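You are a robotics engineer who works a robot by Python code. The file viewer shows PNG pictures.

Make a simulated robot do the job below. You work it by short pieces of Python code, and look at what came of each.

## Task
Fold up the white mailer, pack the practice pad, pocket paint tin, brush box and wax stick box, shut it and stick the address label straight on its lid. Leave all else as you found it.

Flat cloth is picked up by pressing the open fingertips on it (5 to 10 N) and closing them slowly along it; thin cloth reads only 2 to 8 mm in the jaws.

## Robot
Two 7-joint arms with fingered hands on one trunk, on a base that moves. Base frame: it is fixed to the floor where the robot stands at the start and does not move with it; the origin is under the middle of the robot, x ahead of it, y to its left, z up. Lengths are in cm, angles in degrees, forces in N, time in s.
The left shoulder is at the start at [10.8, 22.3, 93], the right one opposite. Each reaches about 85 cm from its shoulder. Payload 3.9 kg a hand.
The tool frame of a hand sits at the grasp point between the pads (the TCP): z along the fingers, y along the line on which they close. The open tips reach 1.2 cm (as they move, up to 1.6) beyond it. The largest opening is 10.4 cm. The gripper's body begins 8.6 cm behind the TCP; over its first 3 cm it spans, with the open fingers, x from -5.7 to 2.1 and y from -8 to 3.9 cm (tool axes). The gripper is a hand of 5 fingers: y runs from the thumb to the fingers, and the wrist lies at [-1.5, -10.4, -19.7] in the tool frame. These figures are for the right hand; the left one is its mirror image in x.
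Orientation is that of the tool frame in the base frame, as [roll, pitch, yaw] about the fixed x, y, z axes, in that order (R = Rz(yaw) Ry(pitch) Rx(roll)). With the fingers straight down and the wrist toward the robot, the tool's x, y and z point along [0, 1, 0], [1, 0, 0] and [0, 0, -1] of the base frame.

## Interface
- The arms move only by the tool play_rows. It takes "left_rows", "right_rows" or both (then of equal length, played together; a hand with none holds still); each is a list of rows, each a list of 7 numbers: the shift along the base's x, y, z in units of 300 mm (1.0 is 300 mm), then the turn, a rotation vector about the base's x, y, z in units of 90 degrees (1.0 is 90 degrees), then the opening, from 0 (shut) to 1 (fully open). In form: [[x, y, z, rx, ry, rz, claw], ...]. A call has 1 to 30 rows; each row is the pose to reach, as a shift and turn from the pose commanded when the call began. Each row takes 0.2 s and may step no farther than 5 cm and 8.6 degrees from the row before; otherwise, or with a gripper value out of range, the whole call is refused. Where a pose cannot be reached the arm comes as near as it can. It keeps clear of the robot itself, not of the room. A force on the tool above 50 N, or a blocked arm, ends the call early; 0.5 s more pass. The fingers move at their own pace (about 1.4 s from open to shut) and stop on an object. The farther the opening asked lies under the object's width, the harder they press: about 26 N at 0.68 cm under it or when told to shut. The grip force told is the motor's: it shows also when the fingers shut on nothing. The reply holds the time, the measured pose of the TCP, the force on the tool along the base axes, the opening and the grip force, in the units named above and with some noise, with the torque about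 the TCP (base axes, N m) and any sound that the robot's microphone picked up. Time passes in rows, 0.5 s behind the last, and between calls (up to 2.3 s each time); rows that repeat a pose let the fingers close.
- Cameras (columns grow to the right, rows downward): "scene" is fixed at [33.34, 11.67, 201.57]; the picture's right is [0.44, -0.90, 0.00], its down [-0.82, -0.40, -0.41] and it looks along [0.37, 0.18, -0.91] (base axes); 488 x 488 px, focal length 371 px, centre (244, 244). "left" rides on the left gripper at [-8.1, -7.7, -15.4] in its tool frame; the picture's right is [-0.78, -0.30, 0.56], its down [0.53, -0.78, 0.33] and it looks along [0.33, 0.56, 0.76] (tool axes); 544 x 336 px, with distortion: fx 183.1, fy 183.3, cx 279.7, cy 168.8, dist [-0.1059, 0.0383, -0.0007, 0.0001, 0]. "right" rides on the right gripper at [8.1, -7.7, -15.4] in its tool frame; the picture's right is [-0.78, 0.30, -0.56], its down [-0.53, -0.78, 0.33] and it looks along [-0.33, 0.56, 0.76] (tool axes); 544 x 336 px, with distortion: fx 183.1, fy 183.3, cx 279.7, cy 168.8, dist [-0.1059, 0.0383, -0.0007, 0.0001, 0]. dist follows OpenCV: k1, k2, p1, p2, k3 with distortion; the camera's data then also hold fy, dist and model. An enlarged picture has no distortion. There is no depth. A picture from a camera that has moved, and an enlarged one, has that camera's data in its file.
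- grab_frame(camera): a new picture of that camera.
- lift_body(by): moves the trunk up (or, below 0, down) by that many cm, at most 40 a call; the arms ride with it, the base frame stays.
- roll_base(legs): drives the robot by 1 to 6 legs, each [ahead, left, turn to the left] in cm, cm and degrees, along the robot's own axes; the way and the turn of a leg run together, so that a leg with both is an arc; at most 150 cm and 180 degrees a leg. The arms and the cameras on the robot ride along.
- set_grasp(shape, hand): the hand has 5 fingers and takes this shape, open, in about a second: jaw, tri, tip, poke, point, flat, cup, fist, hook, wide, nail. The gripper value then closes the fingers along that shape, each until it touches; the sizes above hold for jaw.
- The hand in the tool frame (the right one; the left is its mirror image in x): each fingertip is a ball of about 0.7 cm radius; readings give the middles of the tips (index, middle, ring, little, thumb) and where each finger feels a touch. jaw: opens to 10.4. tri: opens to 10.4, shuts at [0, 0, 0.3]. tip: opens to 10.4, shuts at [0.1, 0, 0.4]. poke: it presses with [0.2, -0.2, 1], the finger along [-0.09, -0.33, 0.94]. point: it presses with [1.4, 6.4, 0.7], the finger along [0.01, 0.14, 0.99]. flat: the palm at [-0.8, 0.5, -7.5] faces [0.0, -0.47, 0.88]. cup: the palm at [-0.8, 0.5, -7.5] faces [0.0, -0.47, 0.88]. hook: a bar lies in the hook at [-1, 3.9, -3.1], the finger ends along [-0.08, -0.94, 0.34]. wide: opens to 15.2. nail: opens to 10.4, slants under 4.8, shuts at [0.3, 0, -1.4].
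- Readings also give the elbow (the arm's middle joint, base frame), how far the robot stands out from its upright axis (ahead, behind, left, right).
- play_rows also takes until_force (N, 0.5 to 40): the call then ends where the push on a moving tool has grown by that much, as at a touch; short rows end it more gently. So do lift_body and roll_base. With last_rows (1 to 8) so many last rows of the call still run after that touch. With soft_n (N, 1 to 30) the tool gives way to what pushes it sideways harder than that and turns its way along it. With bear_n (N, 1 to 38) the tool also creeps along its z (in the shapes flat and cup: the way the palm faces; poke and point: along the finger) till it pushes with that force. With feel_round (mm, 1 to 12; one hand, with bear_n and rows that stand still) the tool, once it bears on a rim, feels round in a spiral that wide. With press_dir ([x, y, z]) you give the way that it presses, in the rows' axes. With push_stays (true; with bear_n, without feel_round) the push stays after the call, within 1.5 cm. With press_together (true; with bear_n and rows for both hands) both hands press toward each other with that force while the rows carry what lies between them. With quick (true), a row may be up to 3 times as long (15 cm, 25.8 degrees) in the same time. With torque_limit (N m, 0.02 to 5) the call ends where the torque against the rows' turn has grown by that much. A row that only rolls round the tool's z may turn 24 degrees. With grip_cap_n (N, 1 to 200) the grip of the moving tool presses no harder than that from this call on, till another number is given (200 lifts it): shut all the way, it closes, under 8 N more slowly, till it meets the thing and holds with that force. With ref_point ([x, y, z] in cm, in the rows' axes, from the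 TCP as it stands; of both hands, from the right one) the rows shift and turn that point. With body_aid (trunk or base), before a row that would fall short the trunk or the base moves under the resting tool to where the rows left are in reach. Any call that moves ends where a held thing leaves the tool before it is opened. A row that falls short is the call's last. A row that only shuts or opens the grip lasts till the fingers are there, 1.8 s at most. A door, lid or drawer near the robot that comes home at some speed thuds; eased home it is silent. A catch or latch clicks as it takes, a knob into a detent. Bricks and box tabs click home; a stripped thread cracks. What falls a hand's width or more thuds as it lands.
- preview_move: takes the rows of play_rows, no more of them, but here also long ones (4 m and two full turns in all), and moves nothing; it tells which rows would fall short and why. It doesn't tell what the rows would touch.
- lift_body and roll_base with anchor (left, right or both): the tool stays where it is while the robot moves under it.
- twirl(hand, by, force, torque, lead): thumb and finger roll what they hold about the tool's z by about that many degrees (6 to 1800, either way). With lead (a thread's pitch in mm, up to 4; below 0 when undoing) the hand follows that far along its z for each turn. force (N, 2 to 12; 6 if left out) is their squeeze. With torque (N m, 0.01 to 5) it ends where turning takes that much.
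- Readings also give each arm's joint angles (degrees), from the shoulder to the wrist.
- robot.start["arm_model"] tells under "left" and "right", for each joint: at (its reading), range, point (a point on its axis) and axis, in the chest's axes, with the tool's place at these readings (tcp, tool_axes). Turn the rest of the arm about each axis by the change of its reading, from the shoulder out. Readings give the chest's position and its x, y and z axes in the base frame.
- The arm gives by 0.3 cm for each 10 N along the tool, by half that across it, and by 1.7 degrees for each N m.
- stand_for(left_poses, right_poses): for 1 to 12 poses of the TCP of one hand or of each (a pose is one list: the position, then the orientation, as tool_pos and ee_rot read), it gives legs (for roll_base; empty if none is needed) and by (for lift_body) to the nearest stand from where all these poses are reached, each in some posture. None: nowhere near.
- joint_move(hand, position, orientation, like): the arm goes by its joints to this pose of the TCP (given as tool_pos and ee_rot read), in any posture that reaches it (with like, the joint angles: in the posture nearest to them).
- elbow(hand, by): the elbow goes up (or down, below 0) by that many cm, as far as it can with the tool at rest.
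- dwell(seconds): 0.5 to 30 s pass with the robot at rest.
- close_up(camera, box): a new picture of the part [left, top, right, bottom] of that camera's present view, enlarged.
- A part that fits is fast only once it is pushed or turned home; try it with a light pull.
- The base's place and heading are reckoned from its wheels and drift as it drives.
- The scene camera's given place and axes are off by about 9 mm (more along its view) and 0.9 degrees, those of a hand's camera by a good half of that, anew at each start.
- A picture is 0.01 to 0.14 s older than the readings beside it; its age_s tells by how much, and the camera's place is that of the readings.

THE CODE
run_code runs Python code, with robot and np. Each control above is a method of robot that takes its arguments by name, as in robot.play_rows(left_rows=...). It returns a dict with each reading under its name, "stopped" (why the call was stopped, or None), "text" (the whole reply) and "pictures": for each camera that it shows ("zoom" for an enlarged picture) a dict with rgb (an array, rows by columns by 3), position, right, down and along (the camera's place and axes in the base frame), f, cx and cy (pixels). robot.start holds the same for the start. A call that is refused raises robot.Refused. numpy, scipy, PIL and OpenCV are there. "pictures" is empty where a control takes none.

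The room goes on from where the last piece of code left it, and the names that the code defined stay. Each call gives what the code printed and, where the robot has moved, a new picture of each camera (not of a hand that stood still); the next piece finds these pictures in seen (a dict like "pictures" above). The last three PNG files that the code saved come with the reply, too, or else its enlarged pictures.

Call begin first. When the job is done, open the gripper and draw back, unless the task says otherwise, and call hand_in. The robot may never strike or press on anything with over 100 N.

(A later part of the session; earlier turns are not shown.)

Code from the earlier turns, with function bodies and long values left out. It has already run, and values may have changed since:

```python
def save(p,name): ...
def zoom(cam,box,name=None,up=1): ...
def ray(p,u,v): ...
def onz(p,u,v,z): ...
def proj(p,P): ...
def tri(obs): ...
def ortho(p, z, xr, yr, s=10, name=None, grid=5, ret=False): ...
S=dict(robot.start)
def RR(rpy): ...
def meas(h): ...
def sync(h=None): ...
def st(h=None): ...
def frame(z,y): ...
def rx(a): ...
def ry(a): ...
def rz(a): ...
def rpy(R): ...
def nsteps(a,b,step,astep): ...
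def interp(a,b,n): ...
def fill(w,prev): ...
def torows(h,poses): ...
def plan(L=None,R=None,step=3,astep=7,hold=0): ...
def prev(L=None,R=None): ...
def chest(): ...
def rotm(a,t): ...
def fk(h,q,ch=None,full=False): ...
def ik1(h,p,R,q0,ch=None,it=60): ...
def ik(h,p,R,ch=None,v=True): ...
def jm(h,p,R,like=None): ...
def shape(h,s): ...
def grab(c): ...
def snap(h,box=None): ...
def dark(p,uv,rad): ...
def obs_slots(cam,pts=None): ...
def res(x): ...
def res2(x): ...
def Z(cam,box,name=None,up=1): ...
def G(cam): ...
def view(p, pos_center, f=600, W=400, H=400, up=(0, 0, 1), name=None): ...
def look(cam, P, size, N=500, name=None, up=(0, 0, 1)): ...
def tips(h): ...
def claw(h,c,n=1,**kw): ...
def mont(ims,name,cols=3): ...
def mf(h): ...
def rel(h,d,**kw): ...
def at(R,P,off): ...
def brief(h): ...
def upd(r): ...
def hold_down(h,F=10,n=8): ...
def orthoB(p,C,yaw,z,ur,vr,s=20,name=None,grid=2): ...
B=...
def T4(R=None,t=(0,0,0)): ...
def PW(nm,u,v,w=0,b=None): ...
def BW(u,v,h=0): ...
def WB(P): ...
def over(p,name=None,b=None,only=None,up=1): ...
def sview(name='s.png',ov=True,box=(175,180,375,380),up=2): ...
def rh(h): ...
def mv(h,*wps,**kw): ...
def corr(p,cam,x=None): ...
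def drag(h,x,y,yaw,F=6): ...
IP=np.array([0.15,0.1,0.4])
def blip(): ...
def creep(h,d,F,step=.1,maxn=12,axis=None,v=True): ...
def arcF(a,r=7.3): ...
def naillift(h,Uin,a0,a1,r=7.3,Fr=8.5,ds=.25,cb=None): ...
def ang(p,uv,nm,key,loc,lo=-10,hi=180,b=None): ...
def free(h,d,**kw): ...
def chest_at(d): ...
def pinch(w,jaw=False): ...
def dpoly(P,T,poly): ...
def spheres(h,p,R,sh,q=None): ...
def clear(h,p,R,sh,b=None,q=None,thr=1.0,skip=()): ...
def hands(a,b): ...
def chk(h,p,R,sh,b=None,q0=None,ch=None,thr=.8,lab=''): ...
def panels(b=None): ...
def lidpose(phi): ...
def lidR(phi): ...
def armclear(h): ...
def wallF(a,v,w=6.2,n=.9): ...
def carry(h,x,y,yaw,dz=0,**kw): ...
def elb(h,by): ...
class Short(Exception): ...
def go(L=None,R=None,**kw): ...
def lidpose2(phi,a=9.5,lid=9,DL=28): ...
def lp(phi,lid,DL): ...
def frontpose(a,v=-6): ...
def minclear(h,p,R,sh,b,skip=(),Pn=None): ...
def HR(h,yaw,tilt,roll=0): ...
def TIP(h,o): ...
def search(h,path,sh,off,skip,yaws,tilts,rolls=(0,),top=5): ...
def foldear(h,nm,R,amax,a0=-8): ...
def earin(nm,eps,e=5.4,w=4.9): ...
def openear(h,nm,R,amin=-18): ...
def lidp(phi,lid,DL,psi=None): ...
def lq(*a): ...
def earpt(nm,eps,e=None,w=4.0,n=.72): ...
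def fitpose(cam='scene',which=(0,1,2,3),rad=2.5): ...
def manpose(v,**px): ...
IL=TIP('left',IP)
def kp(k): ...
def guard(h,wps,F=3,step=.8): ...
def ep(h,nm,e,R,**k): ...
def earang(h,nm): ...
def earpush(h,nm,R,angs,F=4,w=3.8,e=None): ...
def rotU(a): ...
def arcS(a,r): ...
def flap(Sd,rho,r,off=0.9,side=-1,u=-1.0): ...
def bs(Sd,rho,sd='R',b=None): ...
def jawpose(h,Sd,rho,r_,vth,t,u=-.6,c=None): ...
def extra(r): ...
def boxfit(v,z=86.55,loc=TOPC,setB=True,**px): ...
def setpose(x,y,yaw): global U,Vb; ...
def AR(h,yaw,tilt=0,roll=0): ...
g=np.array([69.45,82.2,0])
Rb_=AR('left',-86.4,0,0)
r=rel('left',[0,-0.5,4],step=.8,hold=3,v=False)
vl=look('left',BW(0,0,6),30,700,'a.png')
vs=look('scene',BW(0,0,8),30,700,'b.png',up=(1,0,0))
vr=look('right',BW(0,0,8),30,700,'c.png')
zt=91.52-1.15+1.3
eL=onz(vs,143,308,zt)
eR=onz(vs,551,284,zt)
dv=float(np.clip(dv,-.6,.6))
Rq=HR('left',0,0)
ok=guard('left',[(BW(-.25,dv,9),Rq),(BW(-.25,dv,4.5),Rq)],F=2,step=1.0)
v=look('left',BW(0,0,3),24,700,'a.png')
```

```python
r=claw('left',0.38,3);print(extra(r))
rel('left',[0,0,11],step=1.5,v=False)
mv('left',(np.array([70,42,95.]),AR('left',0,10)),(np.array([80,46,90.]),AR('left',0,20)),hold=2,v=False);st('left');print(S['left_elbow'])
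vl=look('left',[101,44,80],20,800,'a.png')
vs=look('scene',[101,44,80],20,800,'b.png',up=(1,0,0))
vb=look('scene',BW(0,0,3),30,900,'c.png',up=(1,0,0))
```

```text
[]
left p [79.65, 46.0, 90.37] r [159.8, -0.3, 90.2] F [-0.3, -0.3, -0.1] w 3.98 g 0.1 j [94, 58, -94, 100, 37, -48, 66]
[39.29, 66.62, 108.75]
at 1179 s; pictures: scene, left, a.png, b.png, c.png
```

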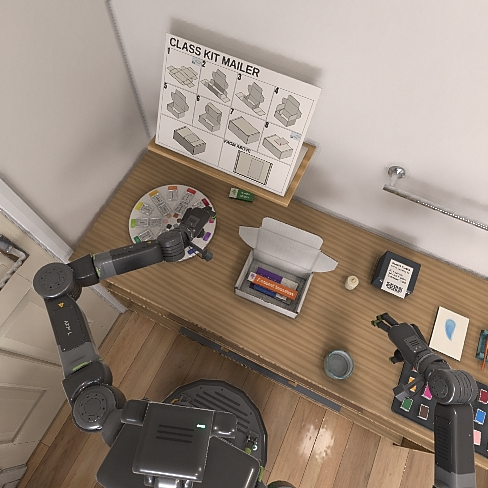

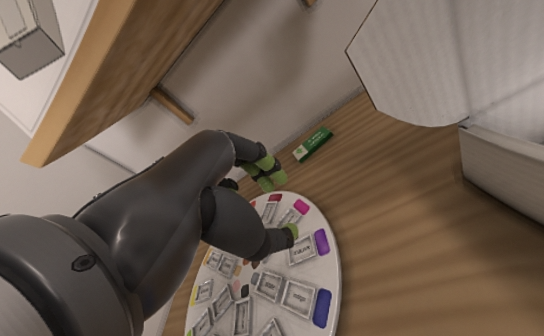

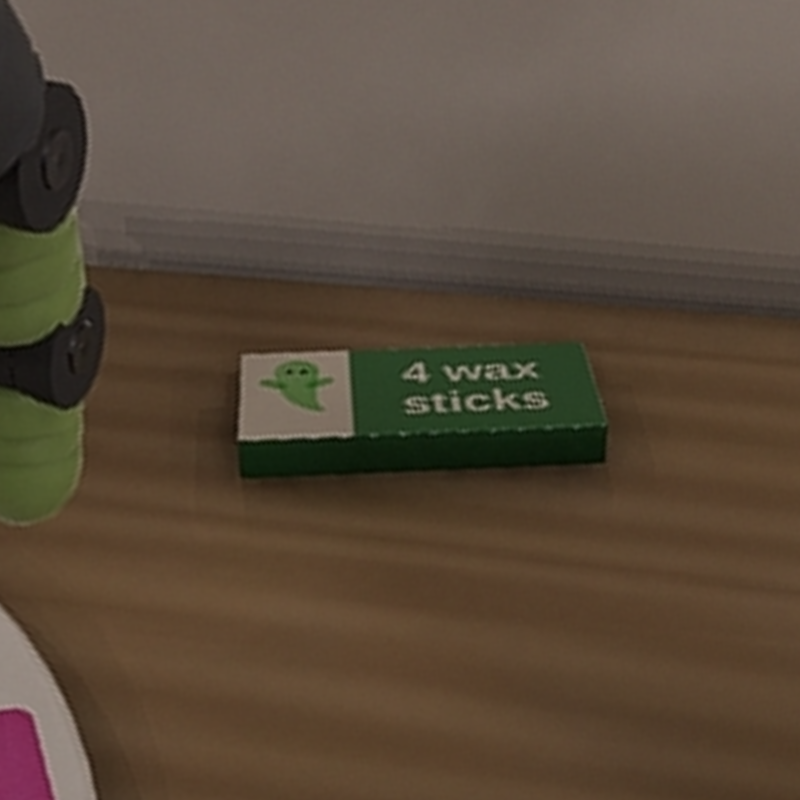

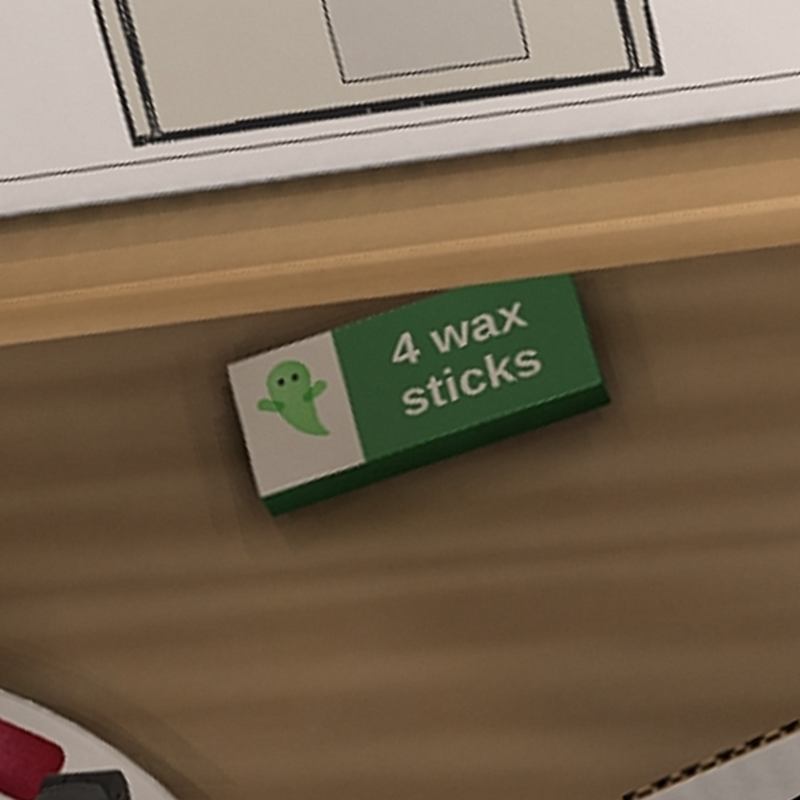

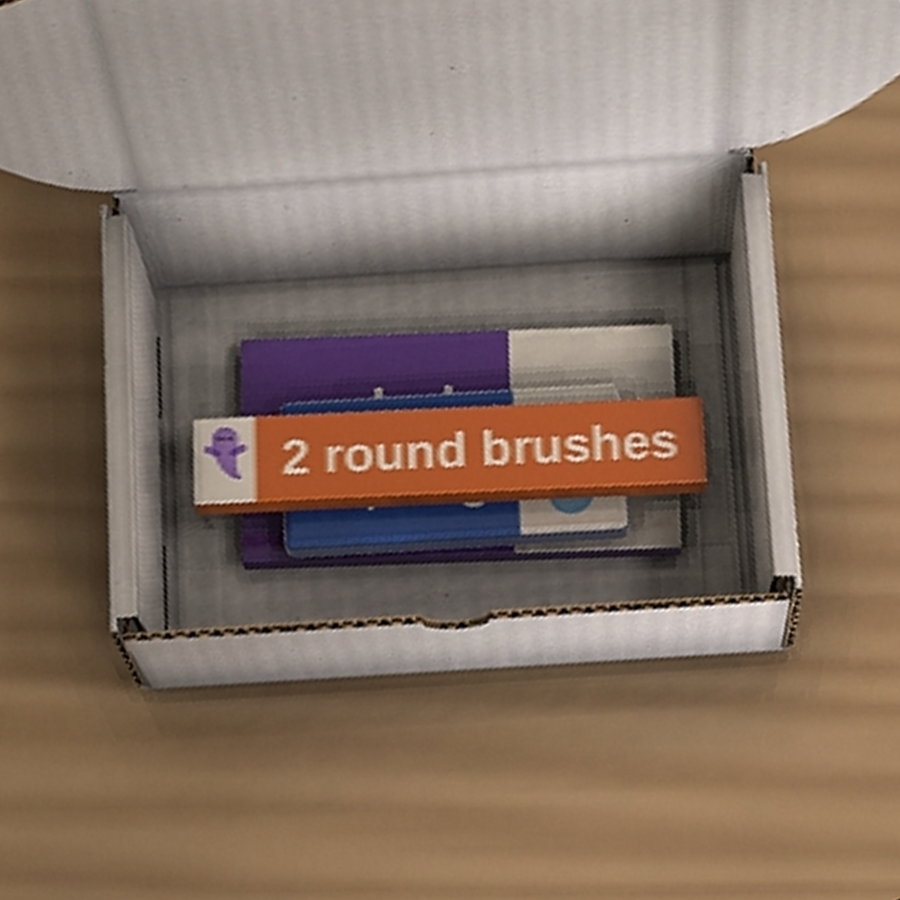

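```python
boxfit(vb,LB=(126,215),LF=(137,616),RB=(742,174),RF=(773,576))
C=[]
for a,b_ in (((239,354),(228,365)),((237,440),(261,498)),((607,425),(602,382)),((240,477),(273,517)),((605,461),(611,401))):
    P,e=tri([(vl,*a),(vs,*b_)]);print(P.round(2),e);C.append(P)
C=np.array([onz(vl,*a,80.35) for a in((239,354),(584,343),(607,425),(237,440))]);print(C.round(2));cw=C.mean(0);d=C[1]+C[2]-C[0]-C[3];print(cw,np.degrees(np.arctan2(d[1],d[0]))+90)
r=upd(robot.lift_body(by=-13,anchor='both'));print(r['stopped'],S['chest position']);sync();print(S['left_elbow'],S['right_elbow'],armclear('left'),armclear('right'))
for yaw,t in((10,30),(20,30),(30,30)):
    R=AR('left',yaw,t)
    for P in ([105.2,43.5,79.95],[97,44,79.95]):
        chk('left',at(R,P,IL),R,'poke',thr=2.5,lab=str((yaw,t)))
for yaw in (-10,0,10):
    R=AR('left',yaw,2)
    for P in ([94,44,80.2],[94,44,83],[85,48,84]): chk('left',np.array(P),R,pinch(6),thr=2.5,lab=str(yaw))
```

```text
[73.59 18.21  2.83] [-0.02 -0.16  0.03 -0.11 -0.03  0.15  0.02  0.12]
[102.69  48.56  79.89] [0.02, 0.02]
[98.79 47.63 79.87] [0.0, 0.0]
[100.83  38.84  79.92] [0.0, 0.0]
[98.8  47.63 78.76] [0.01, 0.01]
[100.85  38.83  78.85] [0.03, 0.03]
[[101.95  48.36  80.35]
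 [103.95  39.63  80.35]
 [100.17  38.83  80.35]
 [ 98.11  47.43  80.35]]
[101.05  43.56  80.35] 13.208980826876285
None [22.59, 17.73, 95.89]
[42.43, 68.23, 97.96] [36.4, -35.67, 97.63] ((14.6, 'table'), array([42., 68., 98.])) ((17.0, 'table'), array([ 36., -36.,  98.]))
(10, 30) left [104.9  43.7  80.2] [104  25 -83  36  82 -23   2] err 0.0 m 34 [(0.3, 'I', 'table'), (2.2, 'tk', 'table'), (2.3, 'id', 'table'), (2.3, 'ti', 'table'), (3.2, 'p2', 'wall'), (3.2, 'p3', 'wall'), (3.7, 'I', 'wall')]
(10, 30) left [96.7 44.2 80.2] [102  44 -83  73  49 -29  39] err 0.0 m 64 [(0.3, 'I', 'table'), (2.0, 'cam', 'DL'), (2.2, 'tk', 'table'), (2.3, 'id', 'table'), (2.3, 'ti', 'table')]
(20, 30) left [105.   43.7  80.2] [102  19 -62  19 103 -33 -43] err 0.0 m 17 [(0.3, 'I', 'table'), (2.2, 'tk', 'table'), (2.3, 'id', 'table'), (2.3, 'ti', 'table'), (2.7, 'p3', 'wall'), (2.9, 'p4', 'wall'), (3.0, 'p2', 'wall')]
(20, 30) left [96.8 44.2 80.2] [104  45 -86  67  82 -22   5] err 0.0 m 61 [(0.3, 'I', 'table'), (2.2, 'tk', 'table'), (2.3, 'id', 'table'), (2.3, 'ti', 'table')]
(30, 30) left [105.   43.8  80.2] [ 98  21 -52  25 104 -42 -53] err 4.0 m 23 [(0.3, 'I', 'table'), (2.1, 'p4', 'wall'), (2.2, 'p3', 'wall'), (2.2, 'tk', 'table'), (2.3, 'id', 'table'), (2.3, 'ti', 'table'), (2.8, 'p2', 'wall')]
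(30, 30) left [96.8 44.3 80.2] [ 96  41 -70  57 105 -32 -32] err 0.0 m 55 [(0.3, 'I', 'table'), (2.2, 'tk', 'table'), (2.3, 'id', 'table'), (2.3, 'ti', 'table')]
-10 left [94.  44.  80.2] [110  31 -83  58  63 -66  40] err 0.0 m 49 [(-0.0, 'T', 'table'), (0.3, 'I', 'table'), (2.0, 'id', 'table'), (2.2, 'ti', 'table'), (3.6, 'wrist', 'shelf')]
-10 left [94 44 83] [113  31 -83  57  64 -69  39] err 0.0 m 46 [(1.1, 'wrist', 'shelf')]
-10 left [85 48 84] [115  49 -84  85  65 -74  48] err 0.0 m 41 []
0 left [94.  44.  80.2] [110  33 -82  57  69 -62  27] err 0.0 m 53 [(-0.0, 'T', 'table'), (0.3, 'I', 'table'), (1.7, 'cam', 'DL'), (2.0, 'id', 'table'), (2.2, 'ti', 'table'), (3.5, 'wrist', 'shelf')]
0 left [94 44 83] [112  32 -82  56  71 -65  26] err 0.0 m 50 [(1.1, 'wrist', 'shelf'), (1.8, 'cam', 'DL')]
0 left [85 48 84] [114  51 -82  84  70 -69  35] err 0.0 m 46 []
10 left [94.  44.  80.2] [110  33 -81  54  77 -60  12] err 0.0 m 52 [(-0.0, 'T', 'table'), (0.3, 'I', 'table'), (1.3, 'cam', 'DL'), (2.0, 'id', 'table'), (2.2, 'ti', 'table'), (3.4, 'wrist', 'shelf')]
10 left [94 44 83] [112  32 -81  53  78 -62  11] err 0.0 m 51 [(0.9, 'wrist', 'shelf'), (1.4, 'cam', 'DL')]
10 left [85 48 84] [113  52 -81  82  77 -66  22] err 0.0 m 49 []
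at 1182 s; pictures: scene
```

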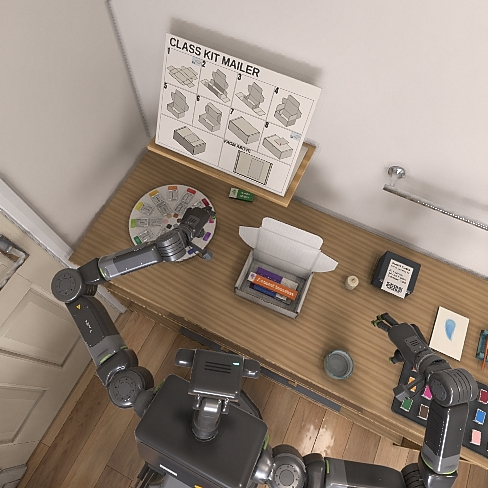

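```python
B['K']=85.5;B['lid']=-3;B['DL']=7
shape('left','poke')
R=AR('left',0,29)
path=[[88,47.5,86],[97,47,84],[102,45,83],[105.0,44.4,82.6],[105.0,44.4,80.0],[98.8,44.2,80.0],[99.8,44.4,82.6],[97,47,84]]
q=None
for P in path: q=chk('left',at(R,P,IL),R,'poke',thr=2.0,q0=q)
mv('left',*[(at(R,P,IL),R) for P in path[:4]],step=2,hold=2,v=False);brief('left');print(S['left_elbow'],armclear('left'))
v=look('left',[101,44,80],18,700,'a.png')
```

```text
left poke [[-0.17, 0.61, 0.53], [0.92, -0.32, -4.49], [2.45, -0.65, -5.08], [3.77, -0.95, -5.51], [-1.07, 0.18, -3.95]] 0.01 None
 left [87.7 47.6 86.3] [106  59 -80  99  40 -50  56] err 0.0 m 45 []
 left [96.7 47.2 84.3] [103  44 -77  74  43 -42  46] err 0.0 m 67 [(1.6, 'cam', 'DL')]
 left [101.7  45.2  83.3] [103  33 -75  57  45 -38  38] err 0.0 m 55 []
 left [104.7  44.6  82.9] [103  25 -73  42  50 -34  28] err 0.0 m 40 [(3.5, 'p2', 'wall')]
 left [104.7  44.6  80.3] [100  25 -71  42  47 -32  29] err 0.0 m 40 [(0.4, 'I', 'table'), (3.5, 'p2', 'wall')]
 left [98.5 44.4 80.3] [ 95  38 -70  69  35 -42  45] err 0.0 m 61 [(0.4, 'I', 'table'), (1.1, 'cam', 'DL')]
 left [99.5 44.6 82.9] [ 98  36 -68  66  39 -43  41] err 0.0 m 59 [(1.5, 'cam', 'DL')]
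 left [96.7 47.2 84.3] [ 97  43 -66  74  40 -46  40] err 0.0 m 66 [(1.6, 'cam', 'DL')]
left tcp [104.63  44.47  82.7 ] idx [104.59  44.23  82.37] thb [102.42  43.83  86.13] F [0.24 0.33 0.15] touch None
[56.14, 53.54, 94.3] ((7.4, 'shelf'), array([56., 53., 94.]))
at 1187 s; pictures: scene, left, a.png
```

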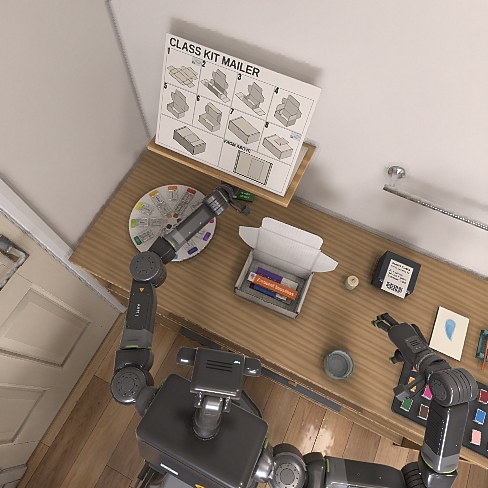

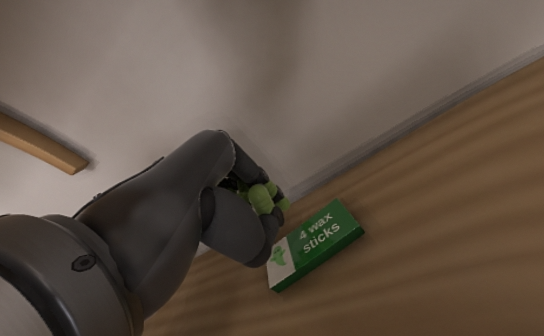

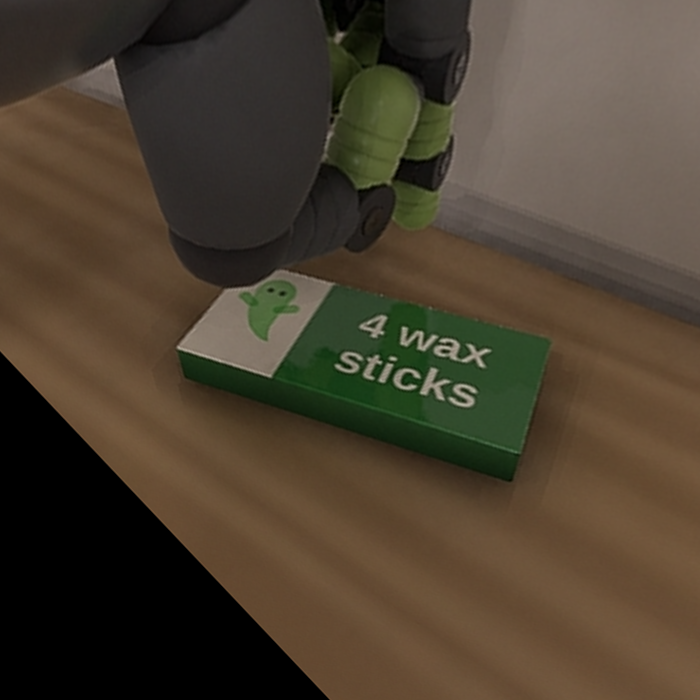

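```python
print([onz(v,*a,80.2).round(2) for a in((549,339),(519,453),(177,348))])
ok=guard('left',[(at(R,[105.2,44.3,82.0],IL),R),(at(R,[105.2,44.3,80.1],IL),R)],F=2,step=.6)
if ok:
    ok=guard('left',[(at(R,[99.3,44.2,80.1],IL),R)],F=3,step=.6)
    mv('left',(at(R,[100.3,44.4,80.4],IL),R),(at(R,[100.3,44.8,83.5],IL),R),hold=2,v=False)
vl=look('left',[96.5,43.5,80],18,700,'a.png')
vs=look('scene',[96.5,43.5,80],24,700,'b.png',up=(1,0,0))
```

```text
[array([104.11,  39.93,  80.2 ]), array([100.36,  39.03,  80.2 ]), array([98.36, 47.51, 80.2 ])]
left tcp [104.8   44.35  80.19] idx [104.76  44.11  79.86] thb [102.59  43.71  83.62] F [-0.5 -0.1  0.1] touch None
left tcp [98.96 44.31 80.21] idx [98.92 44.07 79.88] thb [96.76 43.65 83.64] F [0.2 0.3 0.1] touch None
at 1193 s; pictures: scene, left, a.png, b.png
```

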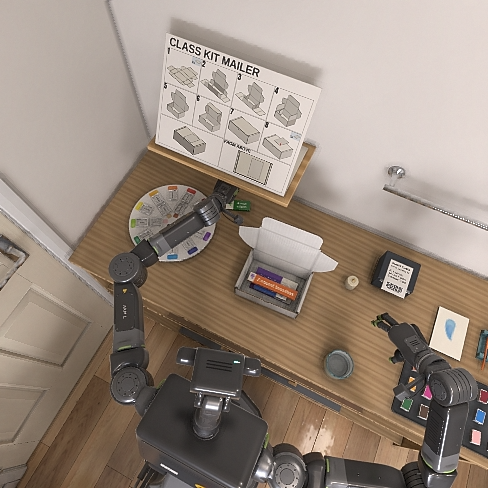

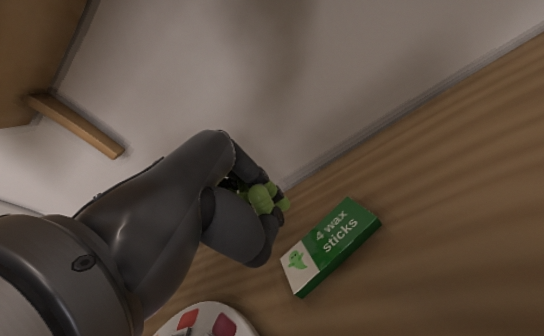

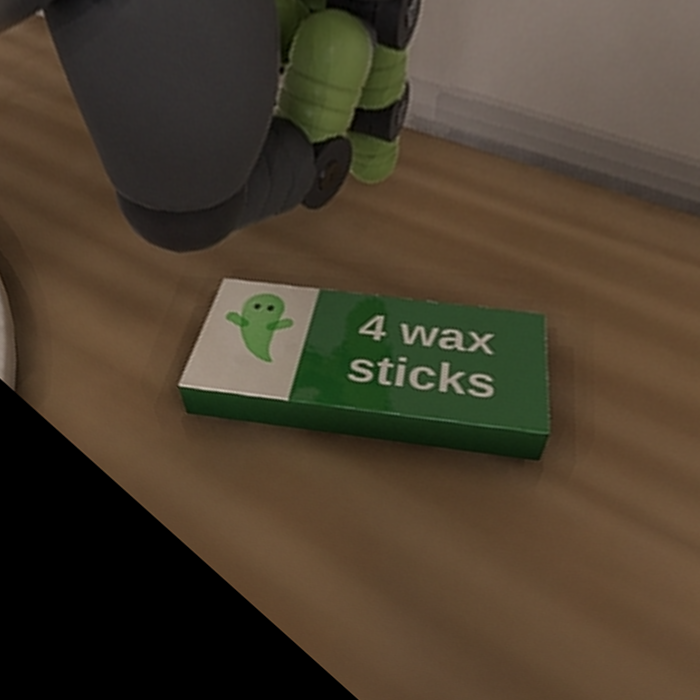

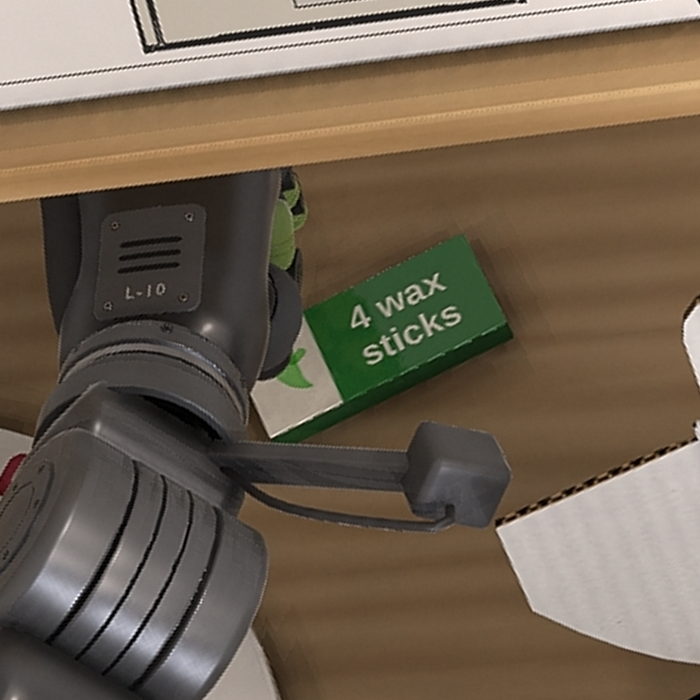

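```python
C=np.array([onz(vl,*a,80.15) for a in((222,278),(546,313),(549,433),(178,385))]);print(C.round(2));cw=C.mean(0);d=C[1]+C[2]-C[0]-C[3];yw=np.degrees(np.arctan2(d[1],d[0]))+90;print(cw,yw)
print([onz(vs,*a,80.15).round(2) for a in((466,235),(505,322),(271,440))])
g=np.array([cw[0]+.1,cw[1],0]);Rw=AR('left',-yw,2)
pathW=[(np.array([97.5,45.5,84]),AR('left',-5,20)),(g+[0,0,82.8],AR('left',-yw,8)),(g+[0,0,82.0],Rw),(g+[0,0,80.2],Rw),(g+[0,0,82],Rw),(np.array([95,47,83.5]),AR('left',-10,8)),(np.array([88,48.5,85]),AR('left',-3,8)),(np.array([78,48.5,88]),AR('left',0,5)),(np.array([70,46,92]),AR('left',0,2))]
q=None
for p,R in pathW: q=chk('left',p,R,pinch(6),thr=2.2,q0=q)
```

```text
[[ 96.86  47.91  80.15]
 [100.21  39.62  80.15]
 [ 96.55  38.22  80.15]
 [ 93.26  46.43  80.15]]
[96.72 43.04 80.15] 21.901276478422915
[array([100.33,  39.33,  80.15]), array([96.79, 38.01, 80.15]), array([93.35, 46.24, 80.15])]
 left [97.5 45.5 84. ] [109  37 -81  66  50 -52  44] err 0.0 m 60 [(1.5, 'cam', 'DL')]
 left [96.8 43.  82.8] [111  25 -80  54  50 -71  53] err 0.0 m 44 [(1.4, 'wrist', 'DL'), (1.8, 'wrist', 'shelf')]
 left [96.8 43.  82. ] [111  21 -78  44  55 -73  46] err 0.0 m 42 [(1.0, 'wrist', 'shelf'), (1.8, 'T', 'table'), (2.1, 'I', 'table')]
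 left [96.8 43.  80.2] [109  22 -77  45  53 -72  47] err 0.0 m 43 [(-0.0, 'T', 'table'), (0.3, 'I', 'table'), (2.0, 'id', 'table'), (2.2, 'ti', 'table'), (2.8, 'wrist', 'shelf')]
 left [96.8 43.  82. ] [111  21 -77  44  54 -73  46] err 0.0 m 42 [(1.0, 'wrist', 'shelf'), (1.8, 'T', 'table'), (2.1, 'I', 'table')]
 left [95.  47.  83.5] [109  35 -74  61  56 -67  38] err 0.0 m 48 [(2.3, 'wrist', 'shelf')]
 left [88.  48.5 85. ] [108  49 -72  82  61 -70  37] err 0.0 m 45 []
 left [78.  48.5 88. ] [113  61 -72 103  69 -78  40] err 0.0 m 37 []
 left [70 46 92] [125  65 -76 115  79 -87  48] err 0.0 m 28 []
at 1193 s; pictures: none, as the robot has not moved
```

```python
R=AR('left',0,29)
mv('left',(np.array([99,46,85.5]),AR('left',0,24)),v=False)
shape('left','tri');claw('left',0.56,3)
g=np.array([96.95,43.15,0]);Rw=AR('left',-17,3)
pw=[(np.array([98,45,84]),AR('left',-8,18)),(g+[0,0,82.3],AR('left',-17,10)),(g+[0,0,81.2],AR('left',-17,5))]
for p,R in pw: chk('left',p,R,pinch(6),thr=2.2)
ok=guard('left',pw,F=3,step=1)
v=look('left',g+[0,0,80],18,700,'a.png')
vs=look('scene',[88,40,90],34,700,'b.png',up=(1,0,0))
```

```text
left tri [[-0.81, 5.31, 0.52], [0.97, 5.17, 0.4], [2.5, -0.69, -5.45], [3.77, -0.84, -6.16], [-0.04, -5.64, 0.19]] 9.44 None
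 left [98 45 84] [110  34 -82  63  51 -55  45] err 0.0 m 57 []
 left [97.  43.2 82.3] [112  28 -83  57  52 -66  52] err 0.0 m 49 [(1.6, 'T', 'table'), (1.6, 'wrist', 'DL'), (3.0, 'wrist', 'shelf')]
 left [97.  43.2 81.2] [112  25 -84  50  58 -67  46] err 0.0 m 48 [(0.8, 'T', 'table'), (1.5, 'I', 'table'), (2.5, 'wrist', 'shelf')]
ARM NEAR left ((2.7, 'shelf'), array([57., 52., 97.]))
left tcp [96.76 43.08 80.94] idx [100.5   43.39  80.85] thb [93.24 42.03 80.29] F [ 0.7  0.4 -0.6] touch None
at 1199 s; pictures: scene, left, a.png, b.png
```

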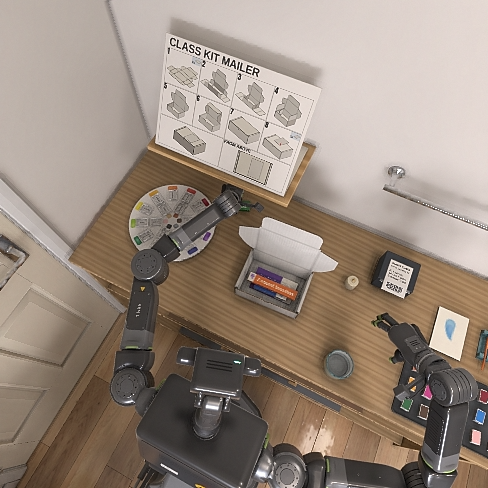

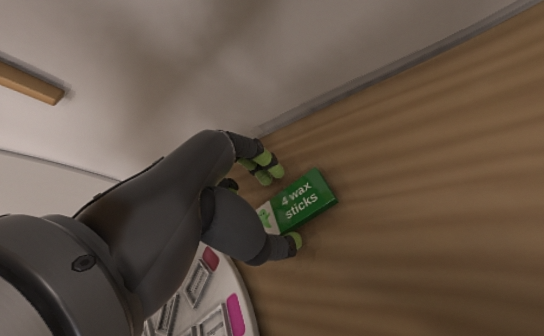

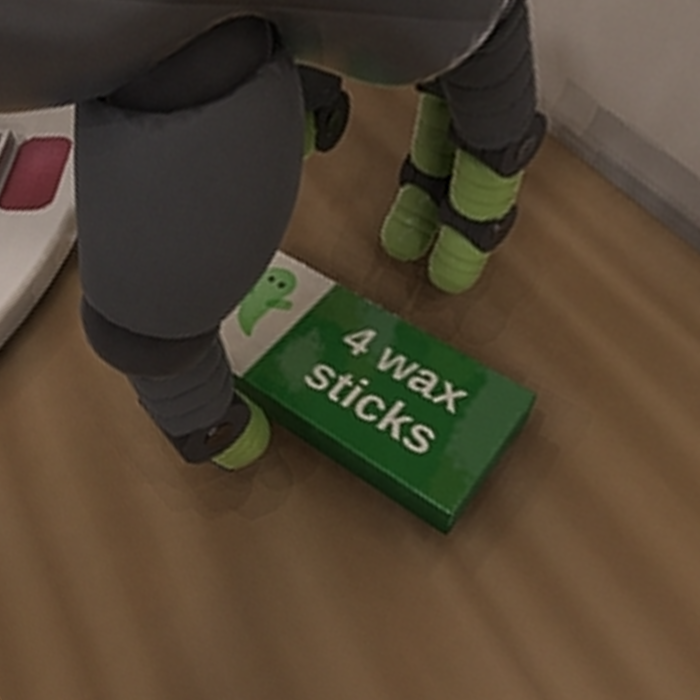

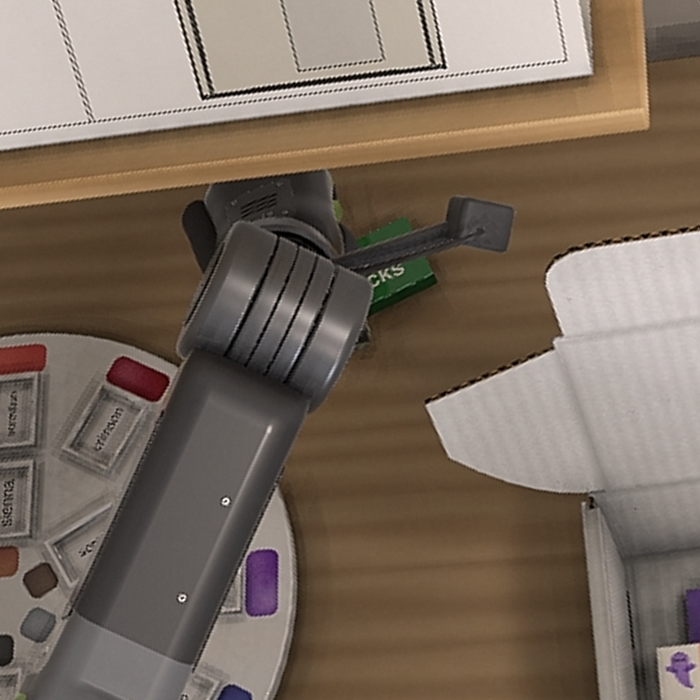

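```python
Rw=AR('left',-20,1.5)
ok=guard('left',[(g+[0,0,80.45],Rw)],F=2.5,step=.4)
r=claw('left',0.2,6,grip_cap_n=10);brief('left');print(S['left_width'],S['left_gripper_force'],extra(r))
r=mv('left',(g+[-.3,0.3,81.6],AR('left',-19,4)),(g+[-.8,1.5,82.6],AR('left',-16,9)),step=.8,hold=2,v=False);brief('left');print(S['left_width'],S['left_gripper_force'],extra(r))
v=look('left',g+[0,1,82],18,700,'a.png')
```

```text
ARM NEAR left ((2.4, 'shelf'), array([57., 50., 97.]))
left tcp [96.88 43.16 80.33] idx [100.59  43.66  80.  ] thb [93.39 41.93 79.92] F [0.2 0.2 0.5] touch None
ARM NEAR left ((2.5, 'shelf'), array([57., 50., 97.]))
left tcp [96.88 43.2  80.34] idx [99.43 43.19 80.03] thb [94.39 42.37 80.01] F [0.21 0.12 0.24] touch [[-0.92, 1.84, 0.38], [0.74, 1.92, 0.28], None, None, [0.08, -2.09, 0.22]]
3.61 9.6 []
ARM NEAR left ((2.9, 'shelf'), array([55., 55., 98.]))
left tcp [96.08 44.72 82.42] idx [98.65 44.54 82.44] thb [93.61 44.08 81.74] F [-0.28  0.07 -0.41] touch [[-0.86, 1.86, 0.32], [0.82, 1.91, 0.31], None, None, [0.04, -2.1, 0.28]]
3.61 10.0 []
at 1204 s; pictures: scene, left, a.png
```

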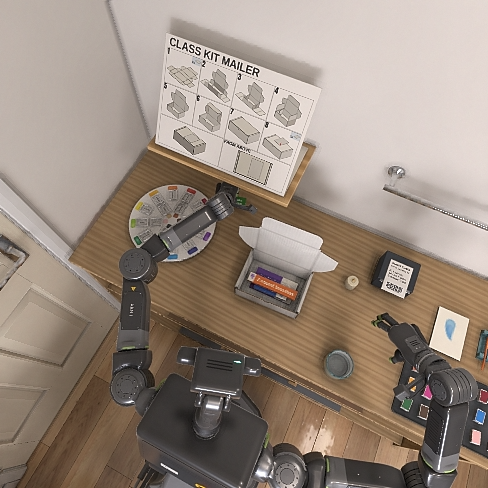

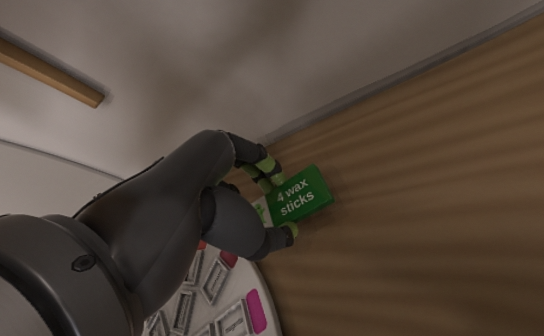

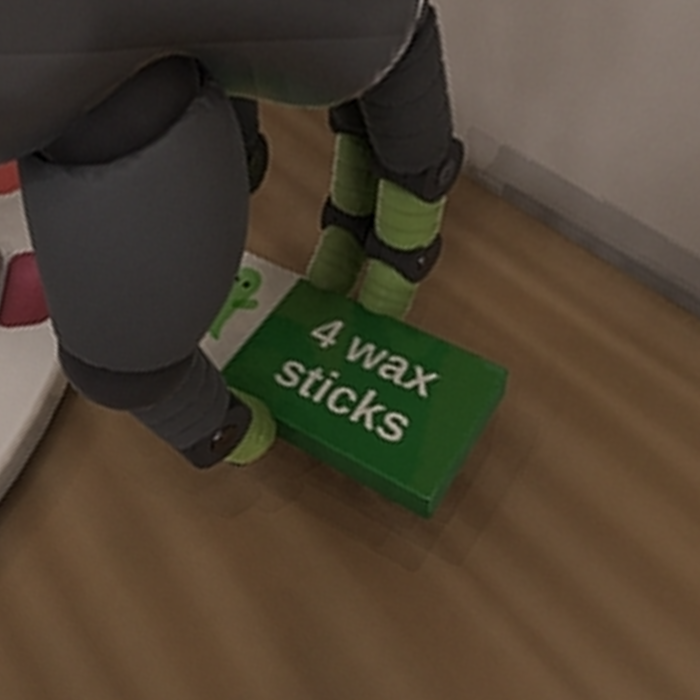

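```python
Cb=np.array([onz(vb,*a,83.05) for a in((192,419),(699,397),(703,482),(196,506))]);cb=Cb.mean(0);print(cb,WB(cb),[WB(c).round(2) for c in Cb])
pw=[(np.array([95.5,47.5,84.3]),AR('left',-10,14)),(np.array([88,49,86]),AR('left',-3,12)),(np.array([78,49,89]),AR('left',0,6)),(np.array([69,45,93]),AR('left',0,2))]
for p,R in pw: chk('left',p,R,pinch(4),thr=2.2)
mv('left',*pw,step=2,v=False)
Rq=HR('left',0,1.5)
mv('left',(np.array([69,30,93.]),Rq),(np.array([72.65,cb[1],91.]),Rq),step=2.5,hold=2,v=False);brief('left')
vl=look('left',BW(-1,0,6),26,700,'a.png')
vr=look('right',BW(-1,0,8),26,700,'c.png')
```

```text
[72.73 18.29 83.05] [-0.86  0.13  3.75] [array([0.84, 8.56, 3.75]), array([ 0.46, -8.32,  3.75]), array([-2.5 , -8.24,  3.75]), array([-2.21,  8.52,  3.75])]
 left [95.5 47.5 84.3] [112  38 -82  66  55 -60  44] err 0.0 m 55 [(2.1, 'cam', 'DL'), (3.6, 'wrist', 'shelf')]
 left [88 49 86] [114  52 -81  85  62 -63  40] err 0.0 m 52 []
 left [78 49 89] [120  63 -80 102  72 -75  41] err 0.0 m 40 []
 left [69 45 93] [130  65 -79 116  81 -88  50] err 0.0 m 27 []
left tcp [72.49 18.25 90.78] idx [74.93 17.49 90.48] thb [69.91 18.17 90.49] F [ 0.16 -0.17 -0.39] touch [[-0.82, 1.86, 0.41], [0.94, 1.91, 0.4], None, None, [0.1, -2.1, 0.31]]
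at 1211 s; pictures: scene, left, a.png, c.png
```

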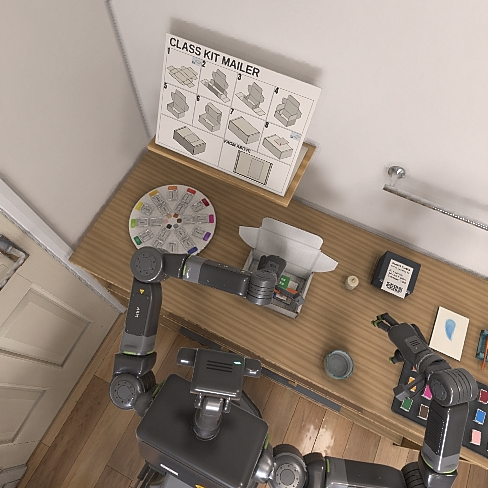

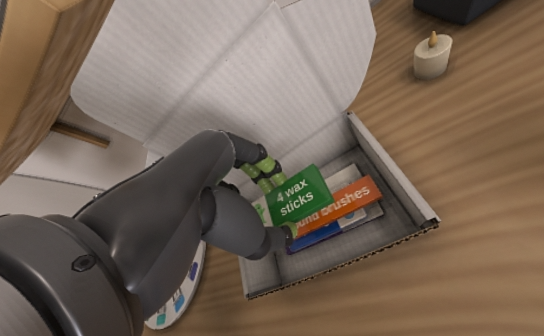

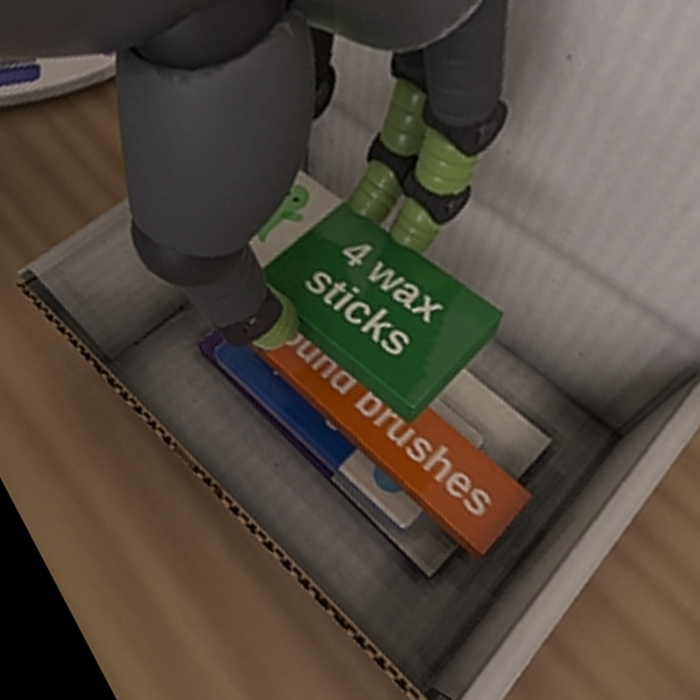

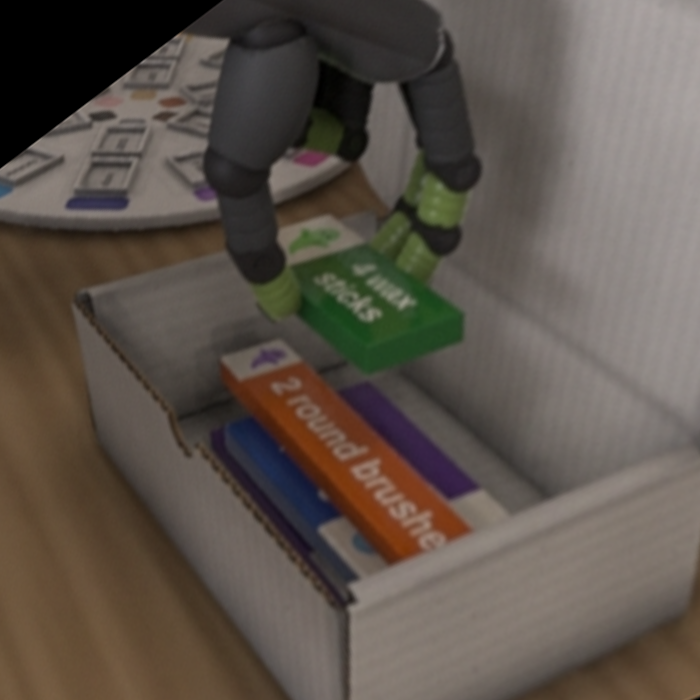

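```python
ok=guard('left',[(np.array([72.85,cb[1],85.2]),Rq)],F=2,step=1.0)
if ok:
    f=creep('left',[0,0,-1],0.8,step=.17,maxn=10)
    rel('left',[0,0,.06],v=False)
    r=claw('left',0.5,3);print(extra(r))
    rel('left',[0,0,9],step=1.5,v=False)
    mv('left',(np.array([66,38,97.]),AR('left',40,10)),hold=1,v=False)
vb=look('scene',BW(0,0,3),30,800,'a.png',up=(1,0,0))
vl=look('left',BW(0,0,4),28,700,'b.png')
vr=look('right',BW(0,0,4),28,700,'c.png')
```

```text
left tcp [72.75 18.16 85.1 ] idx [75.19 17.4  84.81] thb [70.13 18.05 84.75] F [-0.3 -0.7 -0.6] touch [[-0.95, 1.88, 0.34], [0.94, 1.84, 0.42], None, None, [-0.09, -2.18, 0.28]]
left tcp [72.83 18.27 84.08] idx [75.27 17.51 83.78] thb [70.21 18.16 83.73] F [-0.34  0.35  1.21] touch [[-0.94, 1.93, 0.42], [0.83, 1.91, 0.28], None, None, [-0.03, -2.09, 0.32]]
[]
at 1224 s; pictures: scene, left, a.png, b.png, c.png
```

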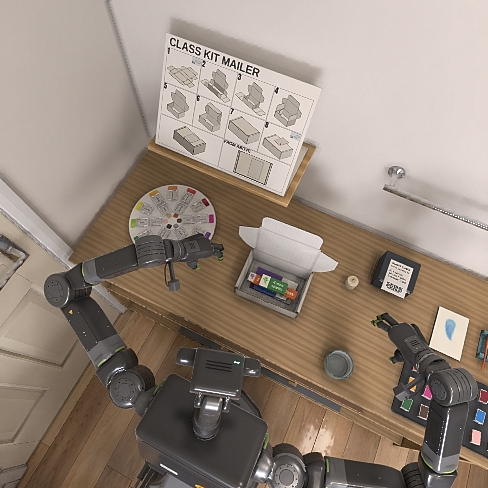

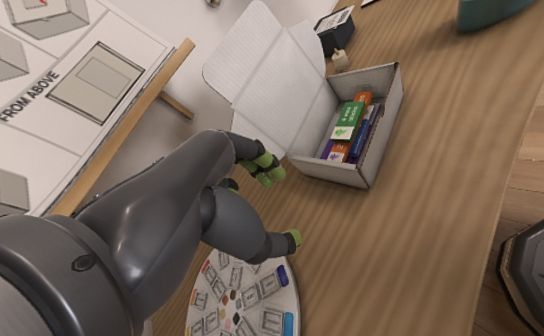

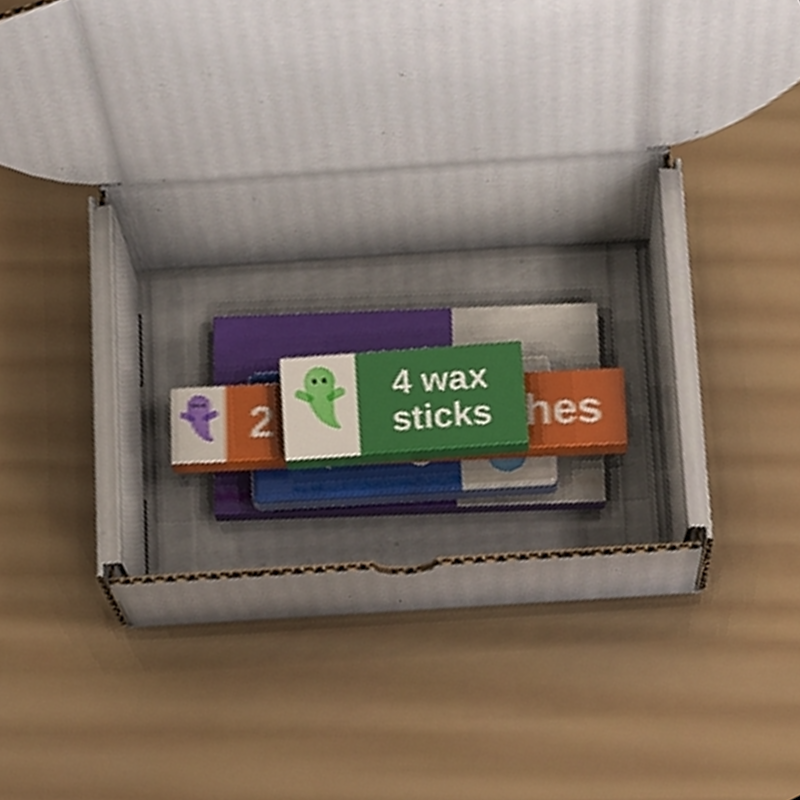

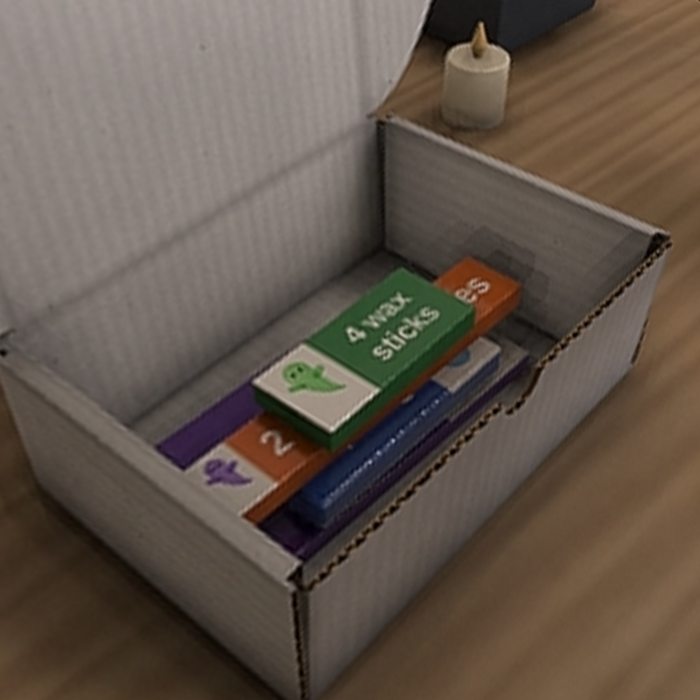

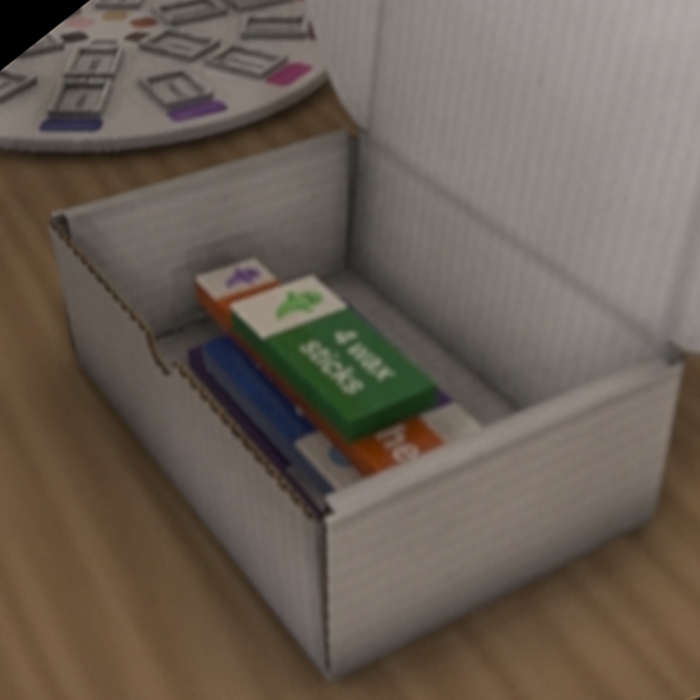

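```python
boxfit(vb,LB=(110,204),LF=(122,563),RB=(660,169),RF=(688,527))
over(look('scene',BW(0,0,10),44,800,up=(1,0,0)),'a.png')
def dstate(sd,dl,K,lid):
    b=dict(B);b['D'+sd]=dl;b['K']=K;b['lid']=lid;return b
def dpt(sd,b,a=5.6,d=4.7): return PW('D'+sd,a,d*(1 if sd=='L' else -1),-0.85,b)
st_=[(5,86,-3),(20,90,6),(55,90,6),(90,90,0),(122,90,-3)]
for h,sd in(('left','L'),):
    for dl,K,lid in st_:
        b=dstate(sd,dl,K,lid);P=dpt(sd,b);print(dl,WB(P).round(1))
        search(h,[(P,b)],'poke',IP,[('I','D'+sd),('id','D'+sd),('I','table')],(40,55,70,85,100),(35,45,55),(0,),top=4)
```

```text
[73.61 18.19  2.85] [-0.08 -0.22  0.06 -0.09 -0.02  0.17  0.04  0.14]
5 [ 8.8 14.5 12.5]
(0.49, 'ip', 'DL') yaw 100 tilt 55 roll 0 ik [(np.float64(0.0), 13), (np.float64(0.0), 13)]
(0.26, 'ip', 'DL') yaw 85 tilt 55 roll 0 ik [(np.float64(0.0), 36), (np.float64(0.0), 36)]
(0.24, 'ip', 'DL') yaw 70 tilt 55 roll 0 ik [(np.float64(0.0), 39), (np.float64(0.0), 39)]
(0.23, 'p2', 'DL') yaw 40 tilt 55 roll 0 ik [(np.float64(0.0), 34), (np.float64(0.0), 34)]
20 [ 5.8 14.4 12.5]
(1.55, 'ip', 'DL') yaw 100 tilt 55 roll 0 ik [(np.float64(0.0), 19), (np.float64(0.0), 19)]
(1.09, 'ip', 'DL') yaw 100 tilt 45 roll 0 ik [(np.float64(0.0), 19), (np.float64(0.0), 19)]
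(1.0, 'ip', 'DL') yaw 85 tilt 55 roll 0 ik [(np.float64(0.0), 35), (np.float64(0.0), 35)]
(0.72, 'ip', 'DL') yaw 100 tilt 35 roll 0 ik [(np.float64(0.0), 19), (np.float64(0.0), 19)]
55 [ 3.3 13.1 12.2]
(2.52, 'ip', 'DL') yaw 100 tilt 55 roll 0 ik [(np.float64(0.0), 24), (np.float64(0.0), 24)]
(2.07, 'ip', 'DL') yaw 85 tilt 55 roll 0 ik [(np.float64(0.0), 34), (np.float64(0.0), 34)]
(1.89, 'ip', 'DL') yaw 100 tilt 45 roll 0 ik [(np.float64(0.0), 25), (np.float64(0.0), 25)]
(1.54, 'ip', 'DL') yaw 85 tilt 45 roll 0 ik [(np.float64(0.0), 36), (np.float64(0.0), 36)]
90 [ 2.5 10.5 12.6]
(2.4, 'p2', 'DL') yaw 85 tilt 55 roll 0 ik [(np.float64(0.0), 36), (np.float64(0.0), 36)]
(2.4, 'ip', 'DL') yaw 70 tilt 55 roll 0 ik [(np.float64(0.0), 39), (np.float64(0.0), 39)]
(2.07, 'p2', 'DL') yaw 100 tilt 55 roll 0 ik [(np.float64(0.0), 28), (np.float64(0.0), 28)]
(2.01, 'ip', 'DL') yaw 55 tilt 55 roll 0 ik [(np.float64(0.0), 30), (np.float64(0.0), 30)]
122 [ 3.1  7.9 12.8]
(2.55, 'ip', 'DL') yaw 40 tilt 55 roll 0 ik [(np.float64(0.0), 20), (np.float64(0.0), 20)]
(2.51, 'p2', 'DL') yaw 55 tilt 55 roll 0 ik [(np.float64(0.0), 30), (np.float64(0.0), 30)]
(2.16, 'p2', 'DL') yaw 70 tilt 55 roll 0 ik [(np.float64(0.0), 42), (np.float64(0.0), 42)]
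(1.77, 'p2', 'DL') yaw 40 tilt 45 roll 0 ik [(np.float64(0.0), 22), (np.float64(0.0), 22)]
at 1224 s; pictures: a.png
```

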